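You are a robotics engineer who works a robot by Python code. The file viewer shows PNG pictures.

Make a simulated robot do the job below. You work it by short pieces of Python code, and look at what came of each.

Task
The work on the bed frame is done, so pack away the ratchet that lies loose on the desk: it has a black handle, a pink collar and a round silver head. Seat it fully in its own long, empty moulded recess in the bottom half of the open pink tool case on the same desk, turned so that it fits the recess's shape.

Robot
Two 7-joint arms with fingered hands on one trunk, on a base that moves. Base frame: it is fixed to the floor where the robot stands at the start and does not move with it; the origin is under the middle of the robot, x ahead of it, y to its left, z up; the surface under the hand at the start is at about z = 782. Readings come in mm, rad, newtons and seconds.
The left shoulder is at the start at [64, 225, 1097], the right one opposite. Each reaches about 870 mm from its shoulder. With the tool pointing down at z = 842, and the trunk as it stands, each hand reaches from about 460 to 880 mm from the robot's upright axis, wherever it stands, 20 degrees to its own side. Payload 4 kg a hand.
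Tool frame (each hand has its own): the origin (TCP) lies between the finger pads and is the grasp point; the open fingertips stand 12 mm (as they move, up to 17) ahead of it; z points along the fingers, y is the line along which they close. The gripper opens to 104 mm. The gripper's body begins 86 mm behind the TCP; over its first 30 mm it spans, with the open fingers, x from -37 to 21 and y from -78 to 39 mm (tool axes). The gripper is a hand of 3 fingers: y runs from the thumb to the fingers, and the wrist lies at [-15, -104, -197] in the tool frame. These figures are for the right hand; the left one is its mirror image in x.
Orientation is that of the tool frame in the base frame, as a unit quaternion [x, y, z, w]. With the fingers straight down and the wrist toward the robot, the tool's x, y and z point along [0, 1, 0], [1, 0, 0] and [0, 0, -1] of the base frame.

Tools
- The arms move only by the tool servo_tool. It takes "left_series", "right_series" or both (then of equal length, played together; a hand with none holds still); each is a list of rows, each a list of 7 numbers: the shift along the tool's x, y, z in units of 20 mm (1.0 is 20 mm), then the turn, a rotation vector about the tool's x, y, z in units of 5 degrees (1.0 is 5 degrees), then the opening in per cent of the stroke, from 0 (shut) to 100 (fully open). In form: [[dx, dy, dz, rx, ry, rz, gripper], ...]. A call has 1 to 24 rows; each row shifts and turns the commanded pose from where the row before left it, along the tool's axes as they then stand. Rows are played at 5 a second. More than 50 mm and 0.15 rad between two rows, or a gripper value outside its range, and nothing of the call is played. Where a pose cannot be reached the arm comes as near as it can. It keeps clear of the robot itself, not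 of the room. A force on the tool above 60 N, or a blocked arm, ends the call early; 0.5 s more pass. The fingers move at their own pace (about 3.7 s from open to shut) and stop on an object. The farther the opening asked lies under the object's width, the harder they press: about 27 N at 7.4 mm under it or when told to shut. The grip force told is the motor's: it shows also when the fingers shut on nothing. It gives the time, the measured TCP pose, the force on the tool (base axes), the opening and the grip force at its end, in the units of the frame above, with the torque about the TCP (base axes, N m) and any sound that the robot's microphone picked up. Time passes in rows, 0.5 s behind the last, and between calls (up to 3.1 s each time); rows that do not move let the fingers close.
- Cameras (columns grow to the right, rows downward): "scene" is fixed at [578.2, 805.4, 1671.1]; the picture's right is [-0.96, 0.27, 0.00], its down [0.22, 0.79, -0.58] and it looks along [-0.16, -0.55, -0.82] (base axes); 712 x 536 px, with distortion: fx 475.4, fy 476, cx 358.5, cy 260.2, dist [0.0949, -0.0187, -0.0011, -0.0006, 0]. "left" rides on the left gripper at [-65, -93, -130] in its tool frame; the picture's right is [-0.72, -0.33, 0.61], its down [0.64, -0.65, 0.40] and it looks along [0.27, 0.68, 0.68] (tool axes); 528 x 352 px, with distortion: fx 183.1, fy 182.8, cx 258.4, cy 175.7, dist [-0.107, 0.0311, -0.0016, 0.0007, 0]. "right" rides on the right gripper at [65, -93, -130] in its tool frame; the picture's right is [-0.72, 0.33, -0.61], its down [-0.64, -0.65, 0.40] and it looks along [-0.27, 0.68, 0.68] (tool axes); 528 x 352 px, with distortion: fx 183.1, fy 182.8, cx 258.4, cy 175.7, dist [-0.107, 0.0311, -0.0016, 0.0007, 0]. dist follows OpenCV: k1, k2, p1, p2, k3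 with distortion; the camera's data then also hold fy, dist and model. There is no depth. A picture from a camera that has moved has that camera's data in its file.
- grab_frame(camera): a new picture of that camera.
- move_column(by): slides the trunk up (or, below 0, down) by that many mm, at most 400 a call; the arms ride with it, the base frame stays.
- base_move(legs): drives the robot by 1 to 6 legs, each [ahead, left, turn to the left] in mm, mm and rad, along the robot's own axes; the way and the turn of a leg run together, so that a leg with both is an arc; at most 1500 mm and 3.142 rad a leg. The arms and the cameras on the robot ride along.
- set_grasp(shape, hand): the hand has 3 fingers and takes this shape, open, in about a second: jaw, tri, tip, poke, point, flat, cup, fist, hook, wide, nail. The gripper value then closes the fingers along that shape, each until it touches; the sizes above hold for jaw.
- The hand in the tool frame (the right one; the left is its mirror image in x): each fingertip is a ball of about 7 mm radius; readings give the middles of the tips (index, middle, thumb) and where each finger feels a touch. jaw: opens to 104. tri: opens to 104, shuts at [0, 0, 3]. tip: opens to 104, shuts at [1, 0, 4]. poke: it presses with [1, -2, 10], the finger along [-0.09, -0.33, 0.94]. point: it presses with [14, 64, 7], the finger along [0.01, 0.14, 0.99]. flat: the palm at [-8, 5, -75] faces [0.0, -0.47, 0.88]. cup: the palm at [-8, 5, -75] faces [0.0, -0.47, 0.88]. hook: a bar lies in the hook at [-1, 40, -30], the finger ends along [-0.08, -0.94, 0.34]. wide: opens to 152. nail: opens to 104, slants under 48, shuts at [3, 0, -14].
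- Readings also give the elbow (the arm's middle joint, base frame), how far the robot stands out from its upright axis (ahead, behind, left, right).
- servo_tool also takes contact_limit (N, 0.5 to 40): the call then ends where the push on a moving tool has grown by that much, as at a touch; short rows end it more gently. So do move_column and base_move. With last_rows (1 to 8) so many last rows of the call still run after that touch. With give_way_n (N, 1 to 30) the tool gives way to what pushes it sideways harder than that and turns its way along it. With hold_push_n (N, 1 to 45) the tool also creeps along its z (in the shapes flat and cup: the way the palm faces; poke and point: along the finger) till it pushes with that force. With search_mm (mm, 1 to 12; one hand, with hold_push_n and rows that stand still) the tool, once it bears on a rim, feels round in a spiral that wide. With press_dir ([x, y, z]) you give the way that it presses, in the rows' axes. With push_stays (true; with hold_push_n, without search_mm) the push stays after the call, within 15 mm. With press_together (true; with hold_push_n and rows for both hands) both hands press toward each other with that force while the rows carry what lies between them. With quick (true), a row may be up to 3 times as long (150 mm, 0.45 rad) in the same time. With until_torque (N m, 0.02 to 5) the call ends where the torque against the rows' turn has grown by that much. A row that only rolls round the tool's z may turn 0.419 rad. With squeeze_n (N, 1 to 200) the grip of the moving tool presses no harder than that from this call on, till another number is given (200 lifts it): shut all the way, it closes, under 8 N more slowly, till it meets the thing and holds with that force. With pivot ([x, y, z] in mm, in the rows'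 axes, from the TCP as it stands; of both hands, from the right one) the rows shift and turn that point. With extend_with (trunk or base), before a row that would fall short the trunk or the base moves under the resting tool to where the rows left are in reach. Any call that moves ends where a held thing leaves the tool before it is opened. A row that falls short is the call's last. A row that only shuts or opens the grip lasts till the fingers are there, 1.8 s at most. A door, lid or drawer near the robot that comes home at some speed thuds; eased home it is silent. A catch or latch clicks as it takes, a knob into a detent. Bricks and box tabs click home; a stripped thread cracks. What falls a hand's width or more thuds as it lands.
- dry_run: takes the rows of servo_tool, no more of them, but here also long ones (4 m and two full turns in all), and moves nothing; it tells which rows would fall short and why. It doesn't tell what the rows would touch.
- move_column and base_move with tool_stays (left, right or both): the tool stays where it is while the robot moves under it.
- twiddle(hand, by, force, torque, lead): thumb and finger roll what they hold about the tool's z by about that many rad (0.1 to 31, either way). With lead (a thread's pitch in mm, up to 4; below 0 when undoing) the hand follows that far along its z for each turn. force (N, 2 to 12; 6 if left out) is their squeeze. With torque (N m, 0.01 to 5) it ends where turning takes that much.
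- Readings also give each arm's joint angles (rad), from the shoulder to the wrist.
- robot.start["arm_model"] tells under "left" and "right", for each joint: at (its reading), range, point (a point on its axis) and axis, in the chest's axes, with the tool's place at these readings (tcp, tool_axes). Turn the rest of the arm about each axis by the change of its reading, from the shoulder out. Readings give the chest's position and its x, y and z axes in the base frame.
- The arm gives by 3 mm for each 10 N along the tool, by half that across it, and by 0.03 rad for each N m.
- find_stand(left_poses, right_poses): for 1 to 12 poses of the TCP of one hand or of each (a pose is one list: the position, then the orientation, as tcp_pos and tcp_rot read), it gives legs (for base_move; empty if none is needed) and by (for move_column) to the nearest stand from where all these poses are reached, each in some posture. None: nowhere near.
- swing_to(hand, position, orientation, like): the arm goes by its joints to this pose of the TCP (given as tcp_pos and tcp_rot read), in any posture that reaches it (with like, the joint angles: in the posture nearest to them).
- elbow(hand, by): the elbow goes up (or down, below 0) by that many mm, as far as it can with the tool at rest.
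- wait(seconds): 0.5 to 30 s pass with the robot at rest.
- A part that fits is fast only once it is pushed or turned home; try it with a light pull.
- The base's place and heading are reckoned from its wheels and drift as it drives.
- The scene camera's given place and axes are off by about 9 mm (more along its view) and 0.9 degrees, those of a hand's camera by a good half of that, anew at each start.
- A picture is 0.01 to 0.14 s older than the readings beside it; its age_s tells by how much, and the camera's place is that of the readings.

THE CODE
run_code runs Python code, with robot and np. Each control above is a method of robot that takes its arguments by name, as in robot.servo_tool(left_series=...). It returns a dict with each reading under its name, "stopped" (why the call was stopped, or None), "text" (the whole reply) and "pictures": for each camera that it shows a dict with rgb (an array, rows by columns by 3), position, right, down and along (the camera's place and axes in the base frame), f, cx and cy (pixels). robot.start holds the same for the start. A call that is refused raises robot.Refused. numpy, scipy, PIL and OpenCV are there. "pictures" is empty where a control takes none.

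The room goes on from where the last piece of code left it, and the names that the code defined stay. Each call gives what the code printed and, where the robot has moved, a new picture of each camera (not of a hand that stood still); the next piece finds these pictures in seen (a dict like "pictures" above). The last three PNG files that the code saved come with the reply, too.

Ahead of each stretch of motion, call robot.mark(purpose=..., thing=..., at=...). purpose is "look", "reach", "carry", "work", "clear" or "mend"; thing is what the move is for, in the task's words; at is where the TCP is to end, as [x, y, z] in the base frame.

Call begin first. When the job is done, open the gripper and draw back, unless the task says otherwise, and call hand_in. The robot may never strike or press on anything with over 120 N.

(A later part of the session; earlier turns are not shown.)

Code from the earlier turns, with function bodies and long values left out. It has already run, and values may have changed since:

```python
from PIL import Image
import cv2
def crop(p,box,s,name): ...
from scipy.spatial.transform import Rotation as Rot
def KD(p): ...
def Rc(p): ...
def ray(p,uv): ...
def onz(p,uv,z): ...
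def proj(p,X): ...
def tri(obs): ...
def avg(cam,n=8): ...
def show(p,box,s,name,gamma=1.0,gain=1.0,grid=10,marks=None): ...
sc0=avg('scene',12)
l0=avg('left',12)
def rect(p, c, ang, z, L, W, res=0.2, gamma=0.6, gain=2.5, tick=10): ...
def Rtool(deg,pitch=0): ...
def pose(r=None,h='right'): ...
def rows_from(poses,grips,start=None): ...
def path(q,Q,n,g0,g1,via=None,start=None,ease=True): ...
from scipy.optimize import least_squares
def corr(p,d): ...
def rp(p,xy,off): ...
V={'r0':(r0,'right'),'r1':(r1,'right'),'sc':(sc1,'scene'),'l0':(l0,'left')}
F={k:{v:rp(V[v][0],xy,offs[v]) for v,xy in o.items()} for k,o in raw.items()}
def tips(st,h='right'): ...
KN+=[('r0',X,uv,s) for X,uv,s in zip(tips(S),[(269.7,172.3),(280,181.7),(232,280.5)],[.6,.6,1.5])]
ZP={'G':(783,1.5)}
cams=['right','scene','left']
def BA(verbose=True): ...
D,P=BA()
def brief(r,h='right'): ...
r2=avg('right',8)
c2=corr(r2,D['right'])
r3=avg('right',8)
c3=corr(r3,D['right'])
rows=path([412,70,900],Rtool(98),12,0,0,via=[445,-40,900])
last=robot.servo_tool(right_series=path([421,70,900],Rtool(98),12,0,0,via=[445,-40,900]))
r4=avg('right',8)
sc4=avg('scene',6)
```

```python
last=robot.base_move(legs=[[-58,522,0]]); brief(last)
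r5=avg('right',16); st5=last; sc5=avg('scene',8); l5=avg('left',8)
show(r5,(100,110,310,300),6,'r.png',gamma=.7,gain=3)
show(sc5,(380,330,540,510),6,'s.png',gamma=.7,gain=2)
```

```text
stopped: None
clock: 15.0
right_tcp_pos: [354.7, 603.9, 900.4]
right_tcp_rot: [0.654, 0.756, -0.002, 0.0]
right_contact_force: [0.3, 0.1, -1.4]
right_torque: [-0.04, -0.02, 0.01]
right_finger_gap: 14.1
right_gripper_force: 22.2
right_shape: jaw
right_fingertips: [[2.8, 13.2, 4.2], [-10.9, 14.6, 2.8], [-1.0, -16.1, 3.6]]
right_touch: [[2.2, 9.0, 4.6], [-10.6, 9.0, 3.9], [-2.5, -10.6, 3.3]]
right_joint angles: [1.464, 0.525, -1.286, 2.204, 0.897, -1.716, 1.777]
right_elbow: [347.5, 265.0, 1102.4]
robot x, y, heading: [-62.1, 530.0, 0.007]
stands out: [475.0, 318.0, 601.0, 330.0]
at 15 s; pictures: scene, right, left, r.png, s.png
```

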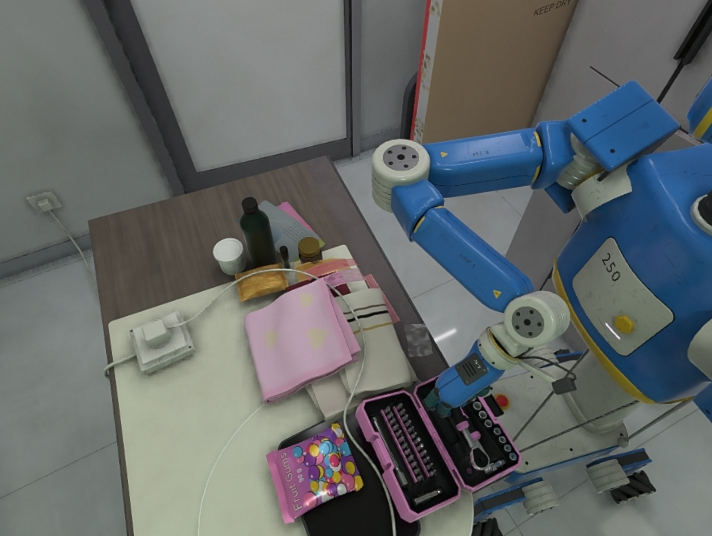

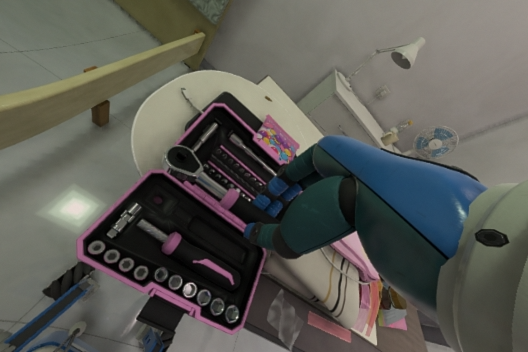

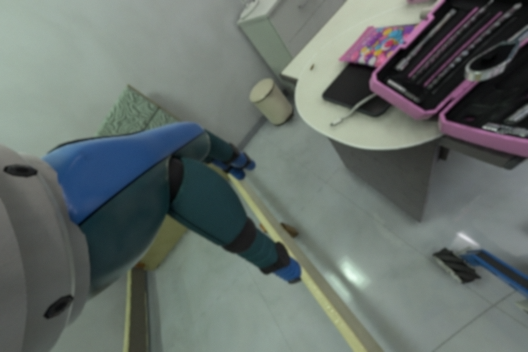

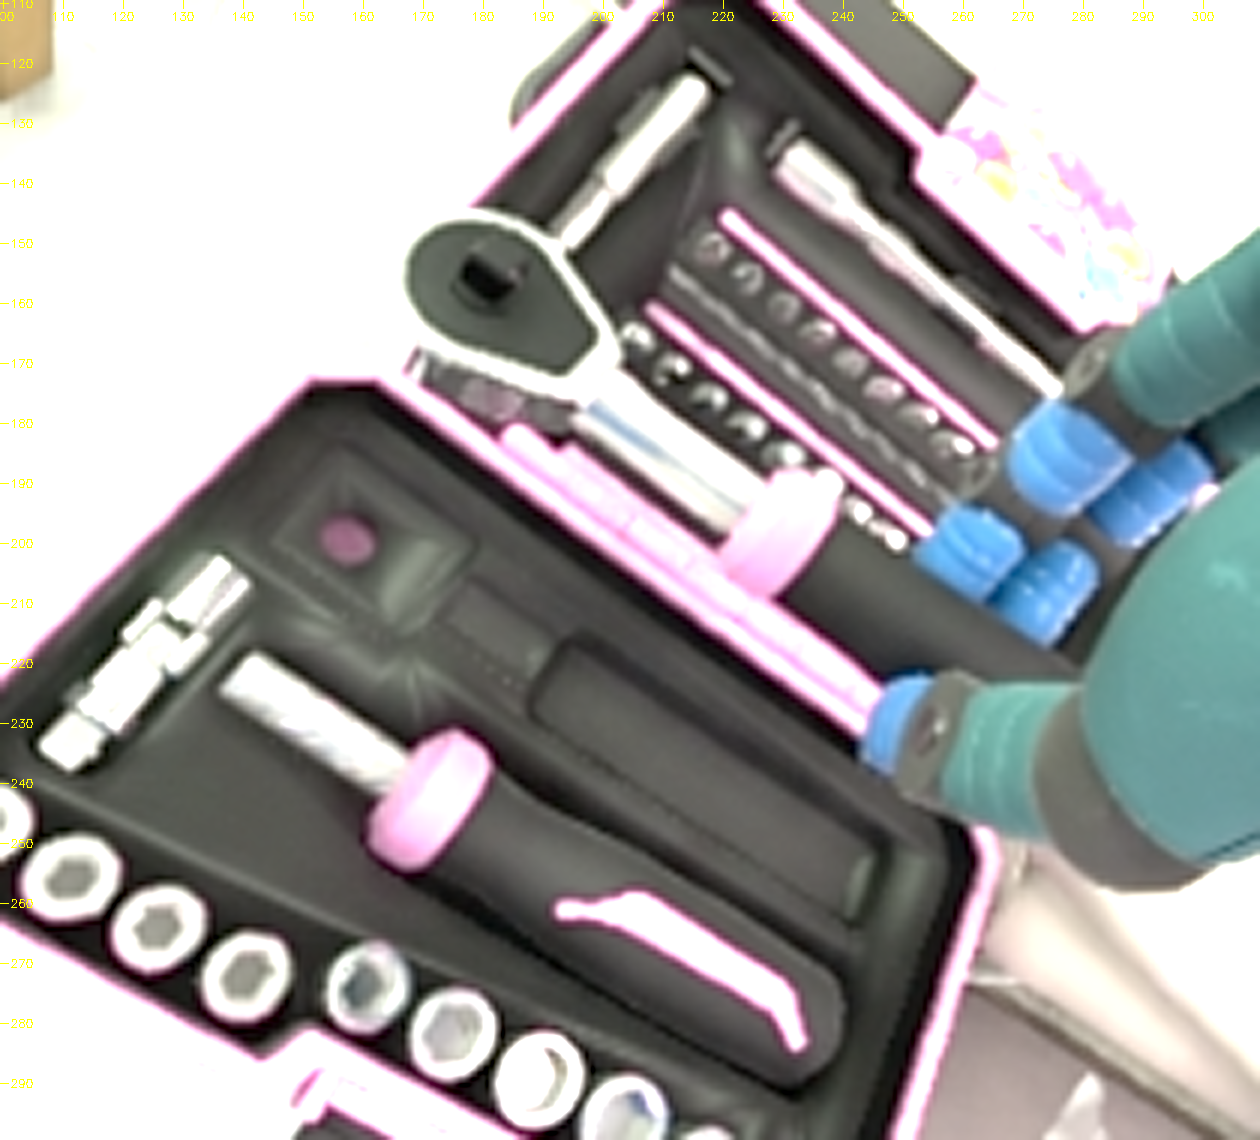

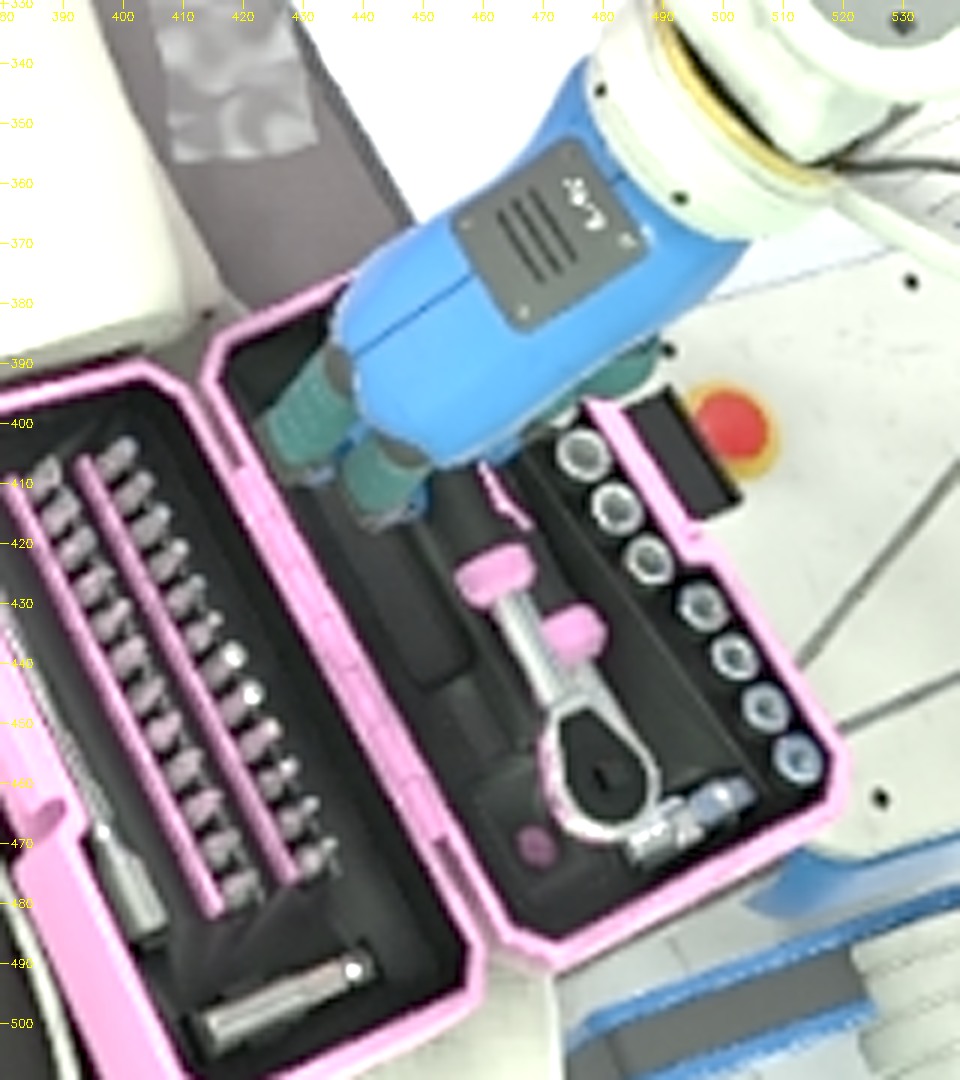

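```python
r5=avg('right',40); sc5=avg('scene',16)
show(r5,(135,175,205,235),16,'r.png',gamma=1.2,gain=8,grid=5)
c5=corr(r5,D['right']); cs=corr(sc0,D['scene'])
Image.fromarray(np.vstack([rect(c5,(357,620),np.radians(98),803,200,70,res=.15,gamma=1.1,gain=7),rect(cs,(357,620),np.radians(98),803,200,70,res=.15,gamma=1.1,gain=5.5)])).save('rect.png')
show(l5,(420,10,528,130),9,'l.png',gamma=.7,gain=1.8)
print(robot.grab_frame(camera='right').get('clock'))
```

```text
None
at 15 s; pictures: r.png, rect.png, l.png
```

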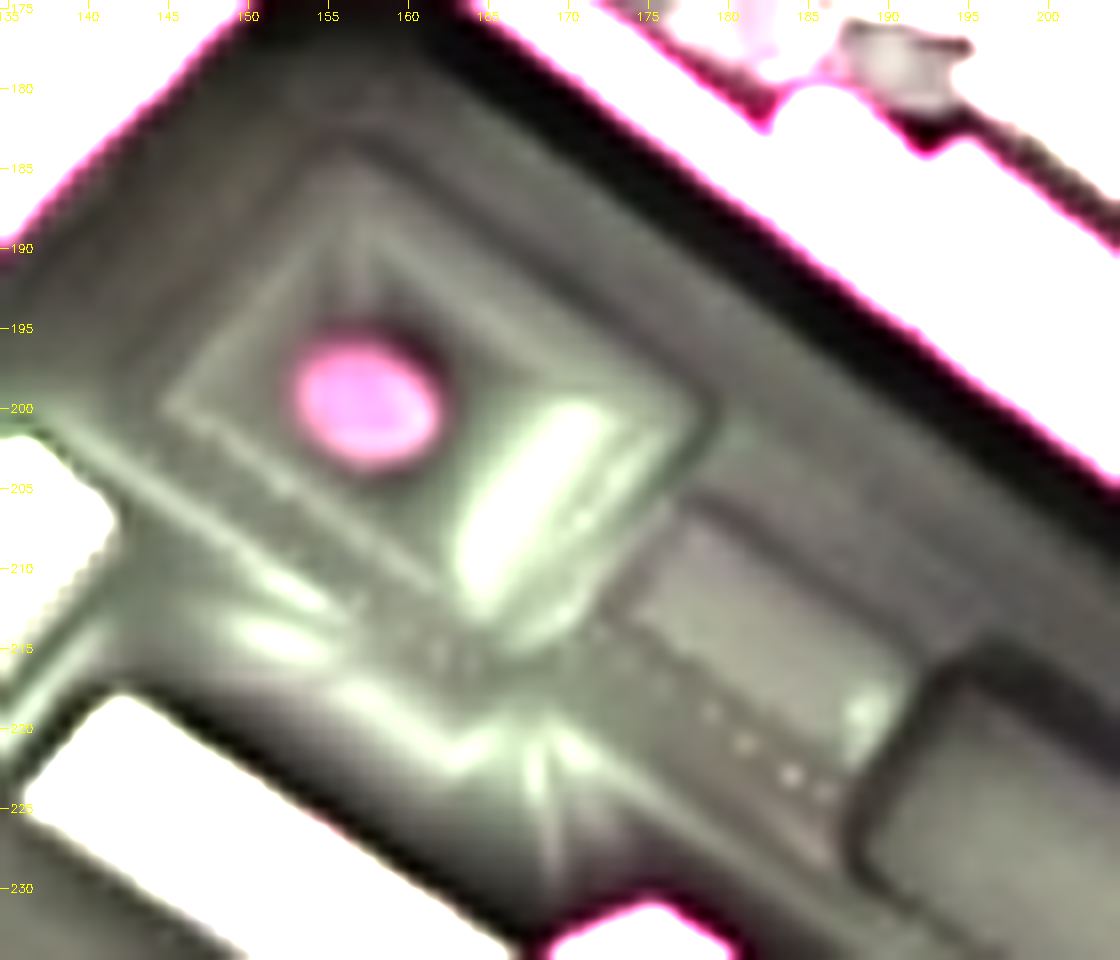

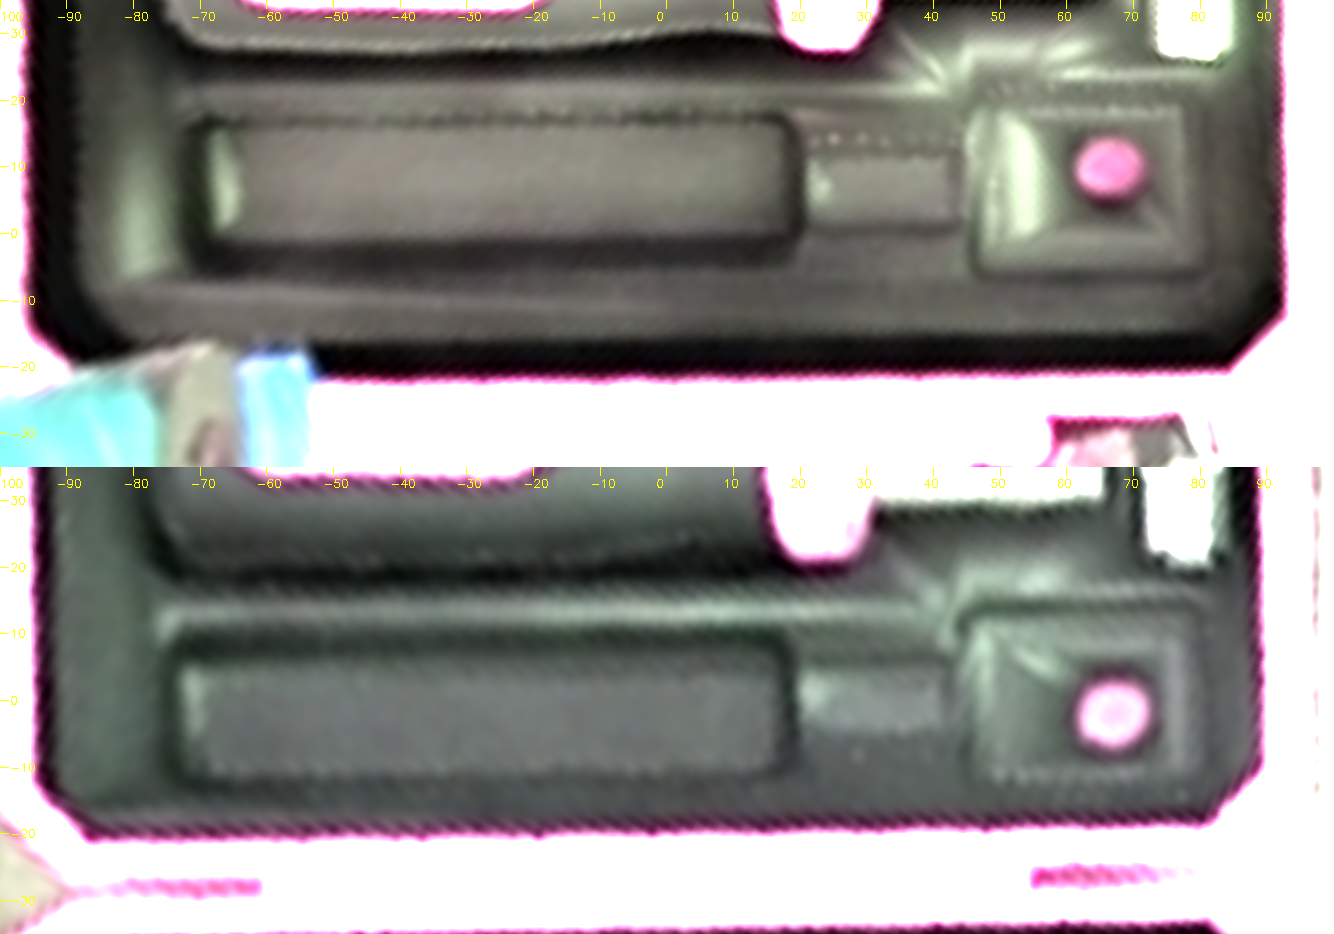

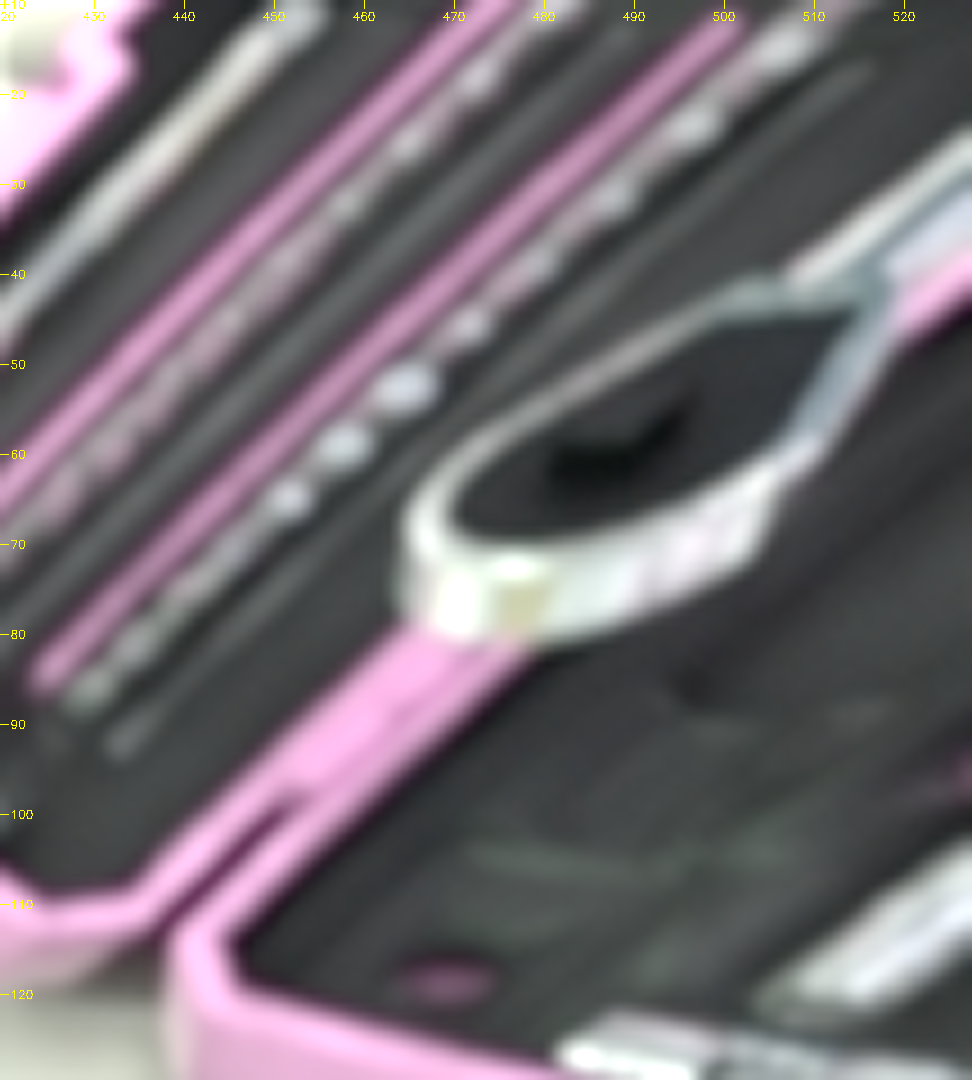

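```python
show(r5,(70,160,280,340),6,'r.png',gamma=.7,gain=1.3)
show(sc0,(405,360,525,500),8,'s.png',gamma=.7,gain=1.2)
Image.fromarray(np.vstack([rect(c,(332,615),np.radians(98),817,220,115,res=.22,gamma=.7,gain=1.3) for c in (c5,cs)])).save('rect.png')
```

```text
at 15 s; pictures: r.png, s.png, rect.png
```

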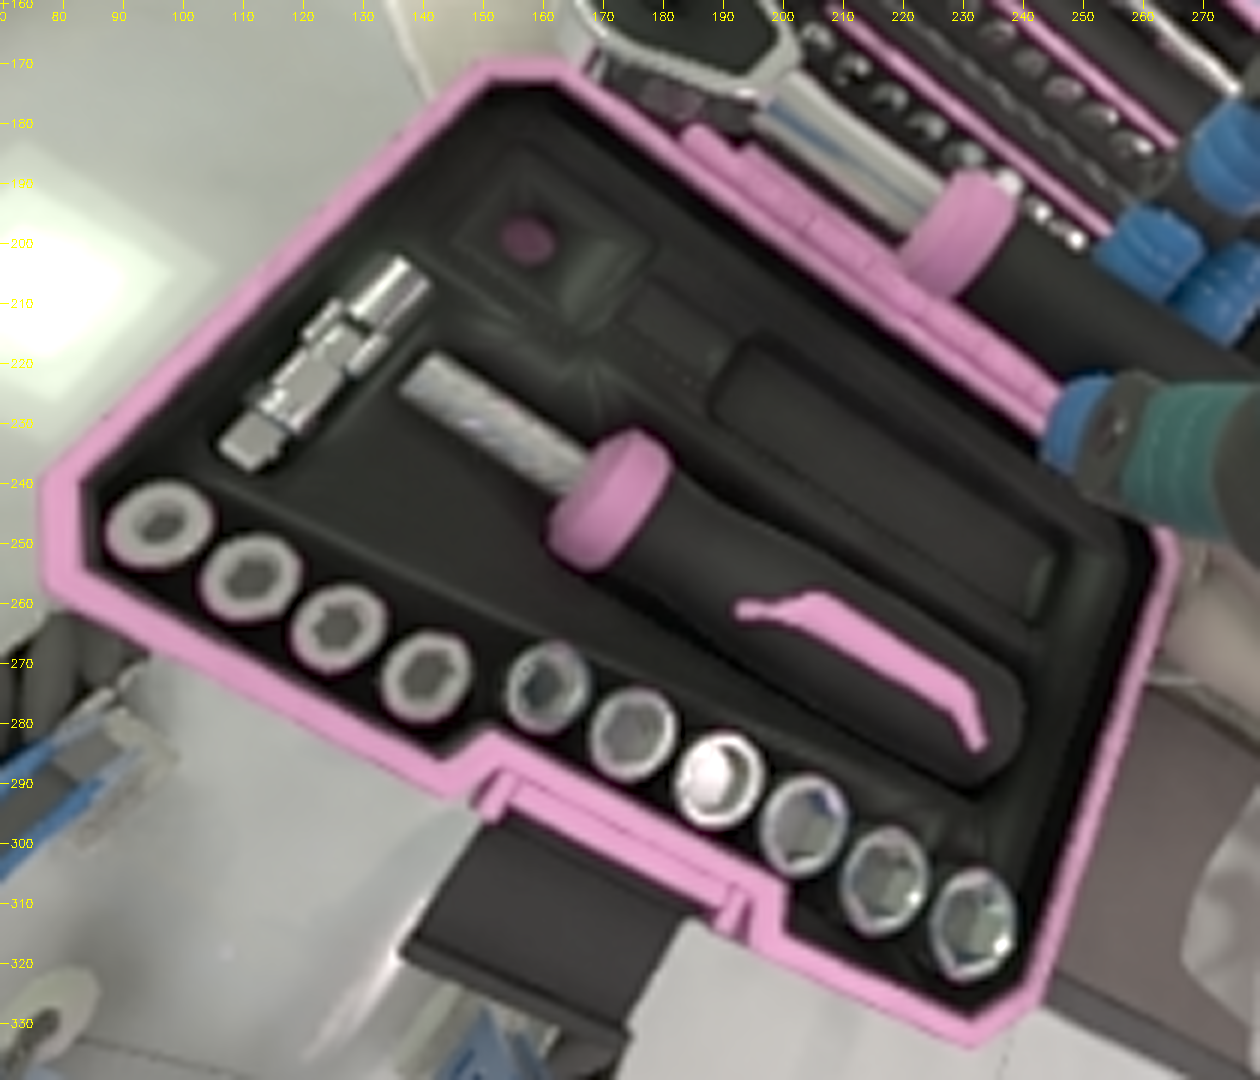

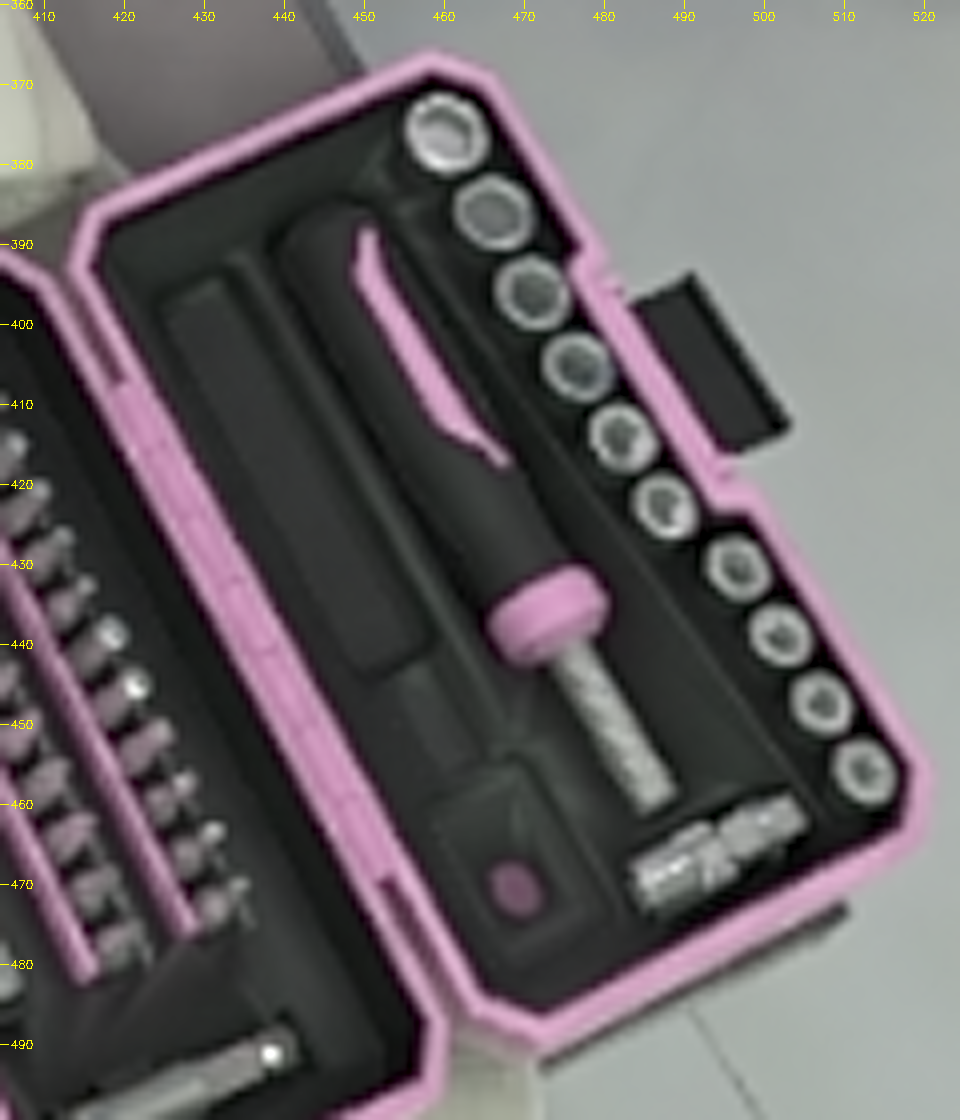

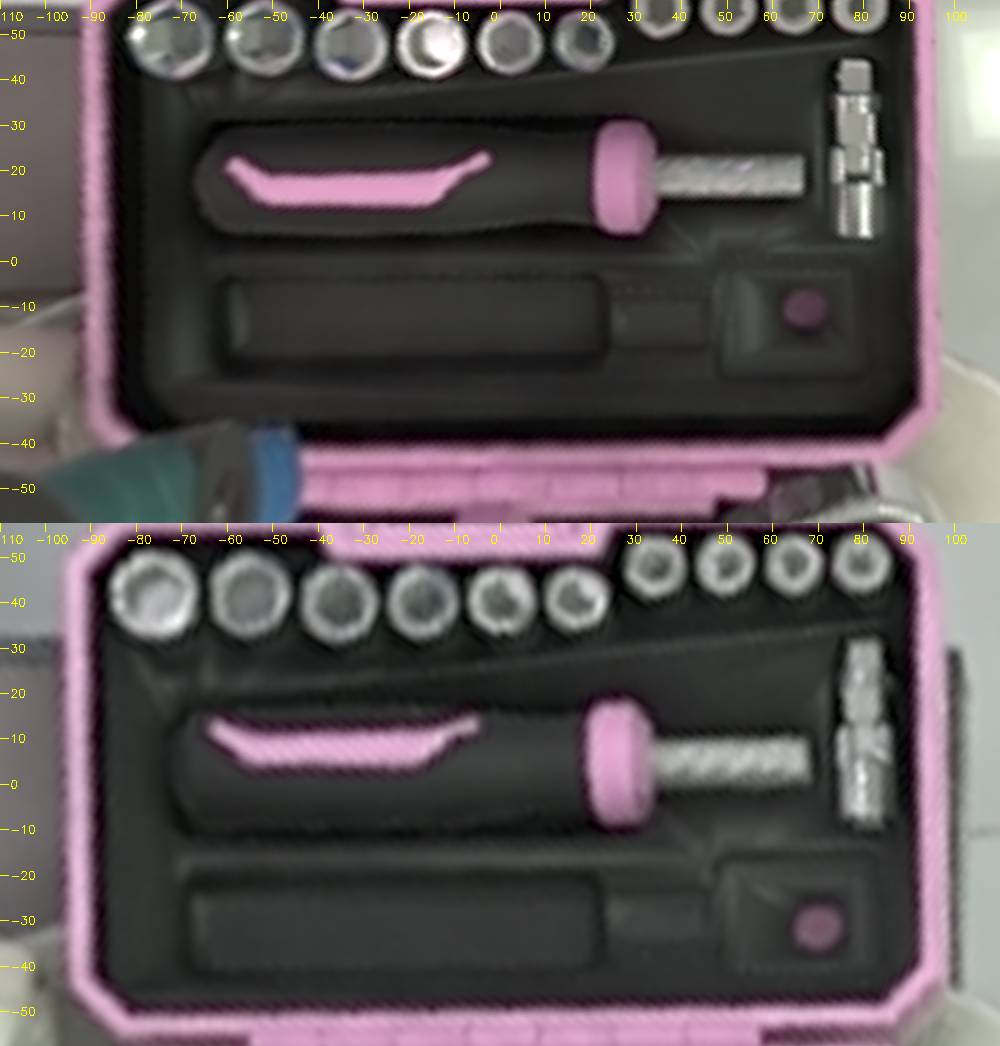

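```python
V.update({'r2':(r2,'right'),'r3':(r3,'right'),'r4':(r4,'right'),'r5':(r5,'right'),'l5':(l5,'left')})
OLD={'r0','r1','r2','r3','r4','l0','sc'}
sr=[(231.7,313.5),(216.8,306.2),(203.5,297.2),(189.2,289.5),(175,281.8),(160.7,274.2),(140.5,272.2),(126,264.2),(111.2,255.8),(96,247)]
ss=[(460.3,376.2),(466.2,386),(471,396),(476.6,405.3),(482.2,414.2),(487.6,422.9),(496.7,430.5),(501.9,439),(507.1,447.5),(512.5,456)]
for i in range(10): F.setdefault(f'sock{i+1}',{}).update({'r5':sr[i],'sc':ss[i]})
rr=[(162,173.2),(151.5,173.2),(82.5,239.5),(83.5,253.7),(143,285.5),(200.3,315),(231.2,329),(239.8,323.3),(262.8,253)]
rs=[(464.6,483.3),(472.1,486),(516.6,462.5),(518.1,455.4),(497.7,423.7),(476.6,390.2),(464.7,371.3),(458.6,368.8),(417.8,387)]
for i in range(9): F[f'rim{i}']={'r5':rr[i],'sc':rs[i]}
F['rim0']['l5']=(444.3,113.5);F['rim1']['l5']=(447,119)
F['well']={'r5':(157.4,199.7),'sc':(468.9,470.6),'l5':(469,118.7)}
F['inl1']={'r5':(193,261),'sc':(467.5,417),'l0':(258.3,323.5)};F['inl2']={'r5':(233,283.5),'sc':(450.5,388.7),'l0':(280.5,304.7)}
F['collar5']={'r5':(229.5,198.5),'sc':(462,425.5)}
F['collar4']={'r4':(229.5,195.8),'sc':(341.3,198.6)}
F['A'].update({'r2':(276.5,136),'r3':(274.8,136.7)});F['P'].update({'r2':(259.3,151),'r3':(257.8,152.3)});F['G']['r4']=(198.5,183.2)
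F['collarR']['r2']=(230.7,196)
F['jar']['r4']=(213.5,119.5)
def mv(p,b):
    q=dict(p);R=Rot.from_rotvec([0,0,np.radians(b[2])]);c=np.array([-62,530,0.])
    q['position']=c+R.apply(p['position']-c)+[b[0],b[1],0]
    for k in('right','down','along'): q[k]=R.apply(p[k])
    return q
def cam(v,D):
    q=corr(V[v][0],D[V[v][1]]); return mv(q,D['base']) if v in OLD else q
def BA(verbose=True):
    keys=list(F); X0=[tri([(V[v][0],uv) for v,uv in F[k].items()])[0] for k in keys]
    byv={v:[(i,F[k][v]) for i,k in enumerate(keys) if v in F[k]] for v in V}
    def getD(x):
        D={c:x[6*i:6*i+6] for i,c in enumerate(cams)};D['base']=x[18:21];return D
    rim=[i for i,k in enumerate(keys) if k.startswith('rim')]
    def res(x):
        D=getD(x);X=x[21:].reshape(-1,3);r=[D['base']/[10,10,.7]]
        for c in cams: r.append(D[c]/(np.array([6,6,10,.6,.6,.6])*(1 if c=='scene' else .55)))
        for v,o in byv.items():
            if o: r.append(((proj(cam(v,D),X[[i for i,_ in o]])-np.array([u for _,u in o]))/(1 if v[0]=='l' else .35 if v=='sc' else .5)).ravel())
        r.append([(X[keys.index(k),2]-z)/s for k,(z,s) in ZP.items()])
        r.append((X[rim,2]-X[rim,2].mean())/.7)
        for v,Y,uv,s in KN: r.append((proj(corr(V[v][0],D[V[v][1]]),Y)[0]-uv)/s)
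        return np.concatenate(r)
    o=least_squares(res,np.r_[np.zeros(21),np.ravel(X0)],loss='soft_l1',x_scale='jac',max_nfev=60)
    D=getD(o.x);P=dict(zip(keys,o.x[21:].reshape(-1,3)))
    if verbose:
        print(D); print('rms',np.sqrt(np.mean(o.fun**2)))
        for k in keys: print(k,P[k],{v:np.round(proj(cam(v,D),P[k])[0]-uv,1).tolist() for v,uv in F[k].items()})
    return D,P
D,P=BA()
c5=cam('r5',D); cs=cam('sc',D); cl=cam('l0',D)
Image.fromarray(np.vstack([rect(c,(350,620),np.radians(98.5),800,200,60,res=.16,gamma=1.1,gain=g) for c,g in ((c5,7),(cs,5.5),(cl,4))])).save('rect.png')
for c in (c5,cs,cl): print(c['position'])
```

```text
{'right': array([-2.79, -6.44,  2.04, -0.26, -0.07,  0.63]), 'scene': array([-2.38, -3.08, -9.84,  0.04,  0.09,  0.47]), 'left': array([ 0.68,  2.74,  4.82,  0.28,  0.12, -0.1 ]), 'base': array([-10.09,   2.13,   0.03])}
rms 0.6309785337656878
A [572.97 -45.38 781.82] {'r0': [0.3, -0.4], 'r1': [-0.1, -0.0], 'sc': [0.4, -0.1], 'l0': [-0.2, 0.0], 'r2': [0.2, -0.6], 'r3': [-0.2, 0.9]}
P [521.1  -23.86 784.25] {'r0': [-0.4, -0.0], 'r1': [-0.1, 0.3], 'sc': [-0.4, 0.1], 'l0': [0.3, -0.2], 'r2': [0.4, -0.7], 'r3': [-0.3, 0.4]}
l1 [616.24   7.55 787.25] {'r0': [-0.2, -0.1], 'r1': [0.2, 0.1]}
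l2 [544.38  49.04 794.44] {'r0': [-0.1, 0.2], 'r1': [-0.1, 0.1], 'sc': [-0.2, 0.0], 'l0': [-0.3, -0.5]}
G [460.63 134.52 783.45] {'r0': [-0.4, -0.2], 'r1': [0.3, 0.1], 'sc': [-0.1, -0.0], 'l0': [0.0, -0.6], 'r4': [-0.4, 0.1]}
B [649.65   6.52 782.9 ] {'r0': [0.3, 0.1], 'r1': [-0.2, -0.1], 'l0': [-0.1, 0.0]}
sock1 [293.55 534.47 813.82] {'sc': [-0.1, 0.2], 'l0': [-0.1, 0.1], 'r5': [0.1, 0.2]}
sock2 [290.49 555.08 813.6 ] {'sc': [0.1, 0.3], 'l0': [0.3, -0.1], 'r5': [0.3, 0.2]}
sock3 [289.56 574.3  813.59] {'sc': [0.1, 0.1], 'l0': [0.4, 0.1], 'r5': [0.1, -0.0]}
sock4 [286.93 592.62 813.82] {'sc': [0.1, 0.0], 'l0': [0.5, -0.1], 'r5': [0.1, -0.1]}
collarR [439.    -3.52 793.81] {'sc': [0.2, 0.1], 'r1': [0.2, -0.0], 'r2': [-0.0, -0.0]}
stub [448.9   50.91 798.85] {'sc': [0.2, 0.1], 'r1': [0.1, -0.1], 'l0': [0.1, 0.0]}
bottle [604.89 134.92 969.09] {'sc': [-1.4, -0.1], 'r0': [-0.4, 0.3]}
jar [502.27 183.29 855.5 ] {'sc': [0.3, -0.5], 'r0': [0.1, -0.3], 'l0': [-1.0, -0.8], 'r4': [-1.2, 0.1]}
sock5 [284.26 609.7  813.59] {'r5': [0.0, 0.0], 'sc': [0.0, 0.0]}
sock6 [281.58 625.97 813.2 ] {'r5': [-0.0, -0.0], 'sc': [-0.0, -0.0]}
sock7 [272.21 642.11 813.65] {'r5': [-0.0, -0.0], 'sc': [-0.0, -0.0]}
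sock8 [269.87 657.09 812.97] {'r5': [-0.1, -0.1], 'sc': [-0.1, -0.1]}
sock9 [267.63 671.9  812.46] {'r5': [-0.2, -0.1], 'sc': [-0.1, -0.1]}
sock10 [265.44 686.58 812.75] {'r5': [-0.2, -0.1], 'sc': [-0.2, -0.1]}
rim0 [360.77 703.84 814.26] {'r5': [0.1, -0.1], 'sc': [0.0, -0.1], 'l5': [0.1, 1.0]}
rim1 [350.97 710.78 814.62] {'r5': [-0.0, 0.1], 'sc': [-0.1, -0.0], 'l5': [-0.2, 1.5]}
rim2 [263.55 698.27 814.28] {'r5': [0.3, 0.1], 'sc': [0.3, 0.1]}
rim3 [256.56 688.54 814.36] {'r5': [-0.1, 0.0], 'sc': [-0.2, -0.0]}
rim4 [265.37 632.12 814.25] {'r5': [-0.0, -0.1], 'sc': [0.0, -0.1]}
rim5 [274.89 567.11 814.1 ] {'r5': [0.2, -0.1], 'sc': [0.2, -0.1]}
rim6 [281.17 527.16 814.31] {'r5': [-0.2, -0.2], 'sc': [0.1, -0.3]}
rim7 [290.56 519.86 814.32] {'r5': [-0.0, -0.0], 'sc': [-0.0, -0.0]}
rim8 [377.87 532.54 814.26] {'r5': [0.5, 0.3], 'sc': [0.0, 0.4]}
well [341.02 685.4  794.88] {'r5': [-0.0, -0.2], 'sc': [-0.0, -0.1], 'l5': [0.2, 0.8]}
inl1 [311.15 607.11 812.06] {'r5': [0.2, 0.2], 'sc': [0.0, 0.2], 'l0': [-0.3, -0.2]}
inl2 [320.23 551.17 813.11] {'r5': [-0.0, 0.1], 'sc': [-0.0, 0.0], 'l0': [-0.2, -0.2]}
collar5 [349.53 635.66 893.79] {'r5': [-0.1, -0.1], 'sc': [-0.0, -0.1]}
collar4 [407.78 104.99 893.24] {'r4': [0.0, -0.0], 'sc': [0.0, 0.0]}
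[ 256.55  661.19 1028.78]
[ 571.11  810.25 1680.92]
[ 274.78  365.37 1115.4 ]
at 15 s; pictures: rect.png
```

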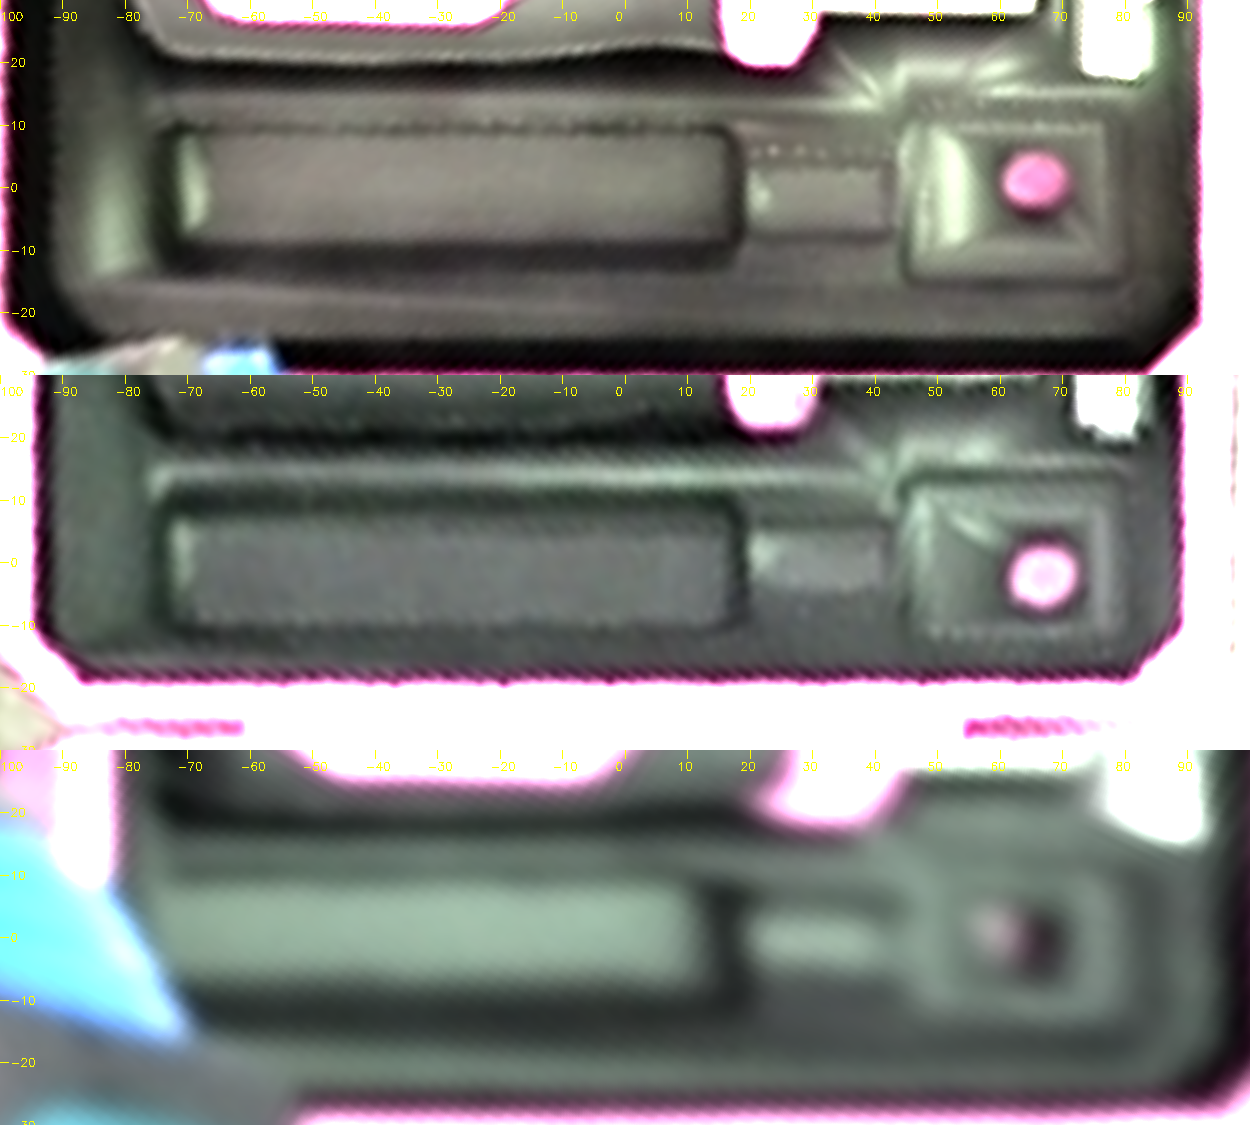

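```python
from scipy.ndimage import map_coordinates, label
from scipy.spatial import ConvexHull
def contour(p,seed,fn,half=26,s=8):
    x0,y0=int(seed[0])-half,int(seed[1])-half
    a=cv2.resize(np.array(p['rgb'],np.float32)[y0:y0+2*half,x0:x0+2*half],None,fx=s,fy=s,interpolation=cv2.INTER_CUBIC)
    m=fn(a).astype(np.uint8); m=cv2.morphologyEx(m,cv2.MORPH_OPEN,cv2.getStructuringElement(cv2.MORPH_ELLIPSE,(15,15)))
    L,_=label(m); m=(L==L[int((seed[1]-y0+.5)*s),int((seed[0]-x0+.5)*s)]).astype(np.uint8)
    c=max(cv2.findContours(m,cv2.RETR_EXTERNAL,cv2.CHAIN_APPROX_NONE)[0],key=len)[:,0]
    return (c+.5)/s-.5+[x0,y0]
def snap(p,uv,n,rng=2.0,sign=1,ch=None):
    g=np.array(p['rgb'],float); g=np.log(g.mean(2)+25) if ch is None else ch(g)
    t=np.arange(-rng,rng+.01,.1); pts=uv[:,None]+t[None,:,None]*n[:,None]
    v=map_coordinates(g,[pts[...,1],pts[...,0]],order=3); d=sign*np.gradient(v,axis=1)*10
    k=d.argmax(1); return uv+t[k][:,None]*n, d.max(1)*((k>0)&(k<len(t)-1))
def normals(uv):
    t=np.roll(uv,-1,0)-np.roll(uv,1,0); n=np.c_[t[:,1],-t[:,0]]; n/=np.linalg.norm(n,axis=1)[:,None]
    return n*np.sign(((uv-uv.mean(0))*n).sum())
ua=np.array([np.cos(np.radians(79.8)),np.sin(np.radians(79.8)),0]);va=np.array([-ua[1],ua[0],0])
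outl={}
for v,seed in (('r1',(168,184)),('r2',(184,155)),('sc',(320,212))):
    c=cam(v,D); uv=contour(c,seed,lambda a:a.mean(2)<50); uv=uv[np.linspace(0,len(uv),60,endpoint=False).astype(int)]
    uv,w=snap(c,uv,normals(uv),1.2)
    for z in (798,800):
        X=np.array([onz(c,q,z) for q in uv])-P['collarR']; o=np.c_[X@ua,X@va]
        M=cv2.moments(o.astype(np.float32)); print(v,z,o.min(0),o.max(0),round(M['m10']/M['m00'],2),round(M['m01']/M['m00'],2),round(M['m00']))
        outl[v,z]=o
Image.fromarray(np.vstack([rect(cam(v,D),P['collarR'][:2]+ua[:2]*25,np.radians(79.8),z,110,36,res=.1,gamma=.7,gain=1.3,tick=5) for v,z in (('r1',799.5),('r2',799.5),('r2',793.5))])).save('rect.png')
```

```text
r1 798 [ 38.1  -11.33] [65.19  9.85] 52.15 -0.73 436
r1 800 [ 38.1  -10.23] [64.91 10.71] 52.01 0.26 427
r2 798 [ 37.45 -11.87] [64.48  9.23] 51.5 -1.34 433
r2 800 [ 37.42 -10.28] [64.01 10.49] 51.24 0.09 420
sc 798 [ 39.75 -10.17] [66.21  9.55] 53.44 -0.24 394
sc 800 [ 41.53 -10.12] [67.93  9.56] 55.19 -0.21 393
at 15 s; pictures: rect.png
```

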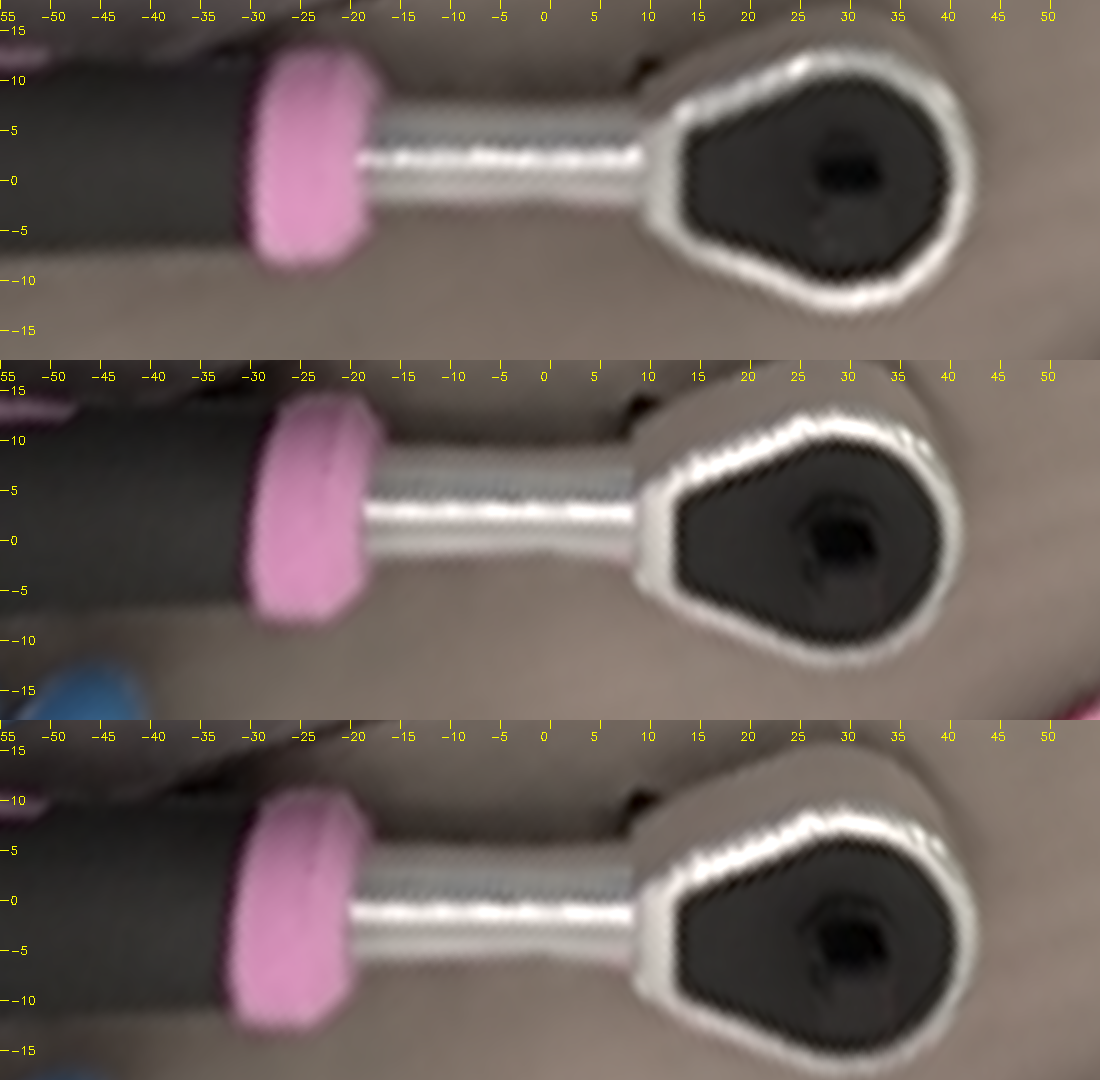

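```python
th=np.linspace(0,2*np.pi,48,endpoint=False)
def tear(r,xr,w,z): return np.r_[np.c_[r*np.cos(th),r*np.sin(th),z+0*th],[[xr,w,z],[xr,-w,z]]]
def ring(x,r): return np.c_[x+0*th,r*np.cos(th),r*np.sin(th)]
MOD={'plate':tear(10.3,-16.6,4.8,6.2),'collar':np.r_[ring(-58.8,9.0),ring(-57.8,9.8),ring(-52,9.8),ring(-49.5,7.5)]}
HEAD=np.r_[tear(12.7,-20.5,6,5.3),tear(12.7,-20.5,6,-5.3)]
HANDLE=np.r_[ring(-59,8.4),ring(-125,9.8),ring(-134,8),ring(-138,3)]
def hull(uv): return uv[ConvexHull(uv).vertices]
def sd(uvm,pts):
    e=ConvexHull(uvm).equations; return (pts@e[:,:2].T+e[:,2]).max(1)
def Rrat(x): return Rot.from_euler('ZYX',x[3:6],degrees=True)   # yaw, pitch(head down +), roll
def W(x,M): return x[:3]+Rrat(x).apply(M)
def resamp(h,n):
    h=np.r_[h,h[:1]];s=np.r_[0,np.cumsum(np.linalg.norm(np.diff(h,axis=0),axis=1))];t=np.linspace(0,s[-1],n,endpoint=False)
    return np.c_[np.interp(t,s,h[:,0]),np.interp(t,s,h[:,1])]
def fitrat(cs_,x,st=None,it=5):
    x=np.array(x,float)
    for k in range(it):
        obs=[]
        for c in cs_:
            for m in MOD:
                uv=resamp(hull(proj(c,W(x,MOD[m]))),50);n=normals(uv);rng=2.5 if k<2 else 1.3
                if m=='plate': q,w=snap(c,uv,n,rng); ok=w>.12
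                else: q,w=snap(c,uv,n,rng,-1,lambda g:np.log(g[...,0]+60)); ok=w>.25
                obs.append((c,m,q[ok]))
        def res(y):
            r=[(sd(proj(c,W(y,MOD[m])),q)-y[6+i])/.3 for i,(c,m,q) in enumerate(obs)]+[y[6:]/.15]
            return np.concatenate(r)
        o=least_squares(res,np.r_[x,np.zeros(len(obs))],loss='soft_l1');x=o.x[:6]
    print('fit',x,'rms',round(np.sqrt(np.mean(o.fun**2))*.3,2),[len(q) for _,_,q in obs],o.x[6:])
    return x
ang=np.radians(98.6);U=np.array([np.cos(ang),np.sin(ang),0]);Vv=np.array([-U[1],U[0],0])
O=np.array([350,620,0.])+66.3*np.array([np.cos(np.radians(98.5)),np.sin(np.radians(98.5)),0])-0.4*Vv
def uvz(X): X=np.array(X)-O; return np.stack([X@U,X@Vv,X[...,2]],-1)
def xyz(a): a=np.array(a,float); return O+a[...,:1]*U+a[...,1:2]*Vv+a[...,2:]*np.array([0,0,1.])
def box(u0,u1,w,z): return xyz([[u0,-w,z],[u1,-w,z],[u1,w,z],[u0,w,z]])
def overlay(c,x,bx,s,name,gamma=.7,gain=2.5,pocket=True):
    show(c,bx,s,name,gamma=gamma,gain=gain);a=np.array(Image.open(name))
    def pl(uv,col): cv2.polylines(a,[np.round((uv-bx[:2]+.5)*s).astype(np.int32)],True,col,1,cv2.LINE_AA)
    if x is not None:
        for M in (*MOD.values(),HEAD,HANDLE): pl(hull(proj(c,W(x,M))),(0,255,255))
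    if pocket:
        for b in (box(-21.9,13.8,13.5,803.3),box(-139.8,-47,11.2,803.3)):
            pl(proj(c,np.concatenate([np.linspace(b[i],b[(i+1)%4],8) for i in range(4)])),(255,200,0))
    Image.fromarray(a).save(name)
c5=corr(r5,D['right']); s5=mv(corr(sc5,D['scene']),D['base']); 
h,_=tri([(c5,(181,157)),(s5,(480.5,459.5))]); print(h,_,O)
x5=fitrat([c5,s5],[*(h-[0,0,6]),96,8,0])
overlay(c5,x5,(135,135,290,275),8,'r.png'); overlay(s5,x5,(415,385,505,490),10,'s.png'); overlay(corr(l5,D['left']),x5,(440,20,528,135),8,'l.png')
p,R=pose(); print(R.inv().apply(W(x5,[[0,0,0],[-55,0,0],[-88,0,0]])-p), uvz(x5[:3]))
```

```text
[343.45 689.79 894.67] [np.float64(0.3), np.float64(0.3)] [340.6  685.63   0.  ]
fit [343.5  689.54 888.7   96.19   5.52  -2.53] rms 0.22 [50, 26, 50, 45] [ 0.01 -0.03  0.19  0.23]
[[86.39  1.28 11.47]
 [31.67 -0.73  6.33]
 [-1.16 -1.94  3.24]] [  3.43  -3.46 888.7 ]
at 15 s; pictures: r.png, s.png, l.png
```

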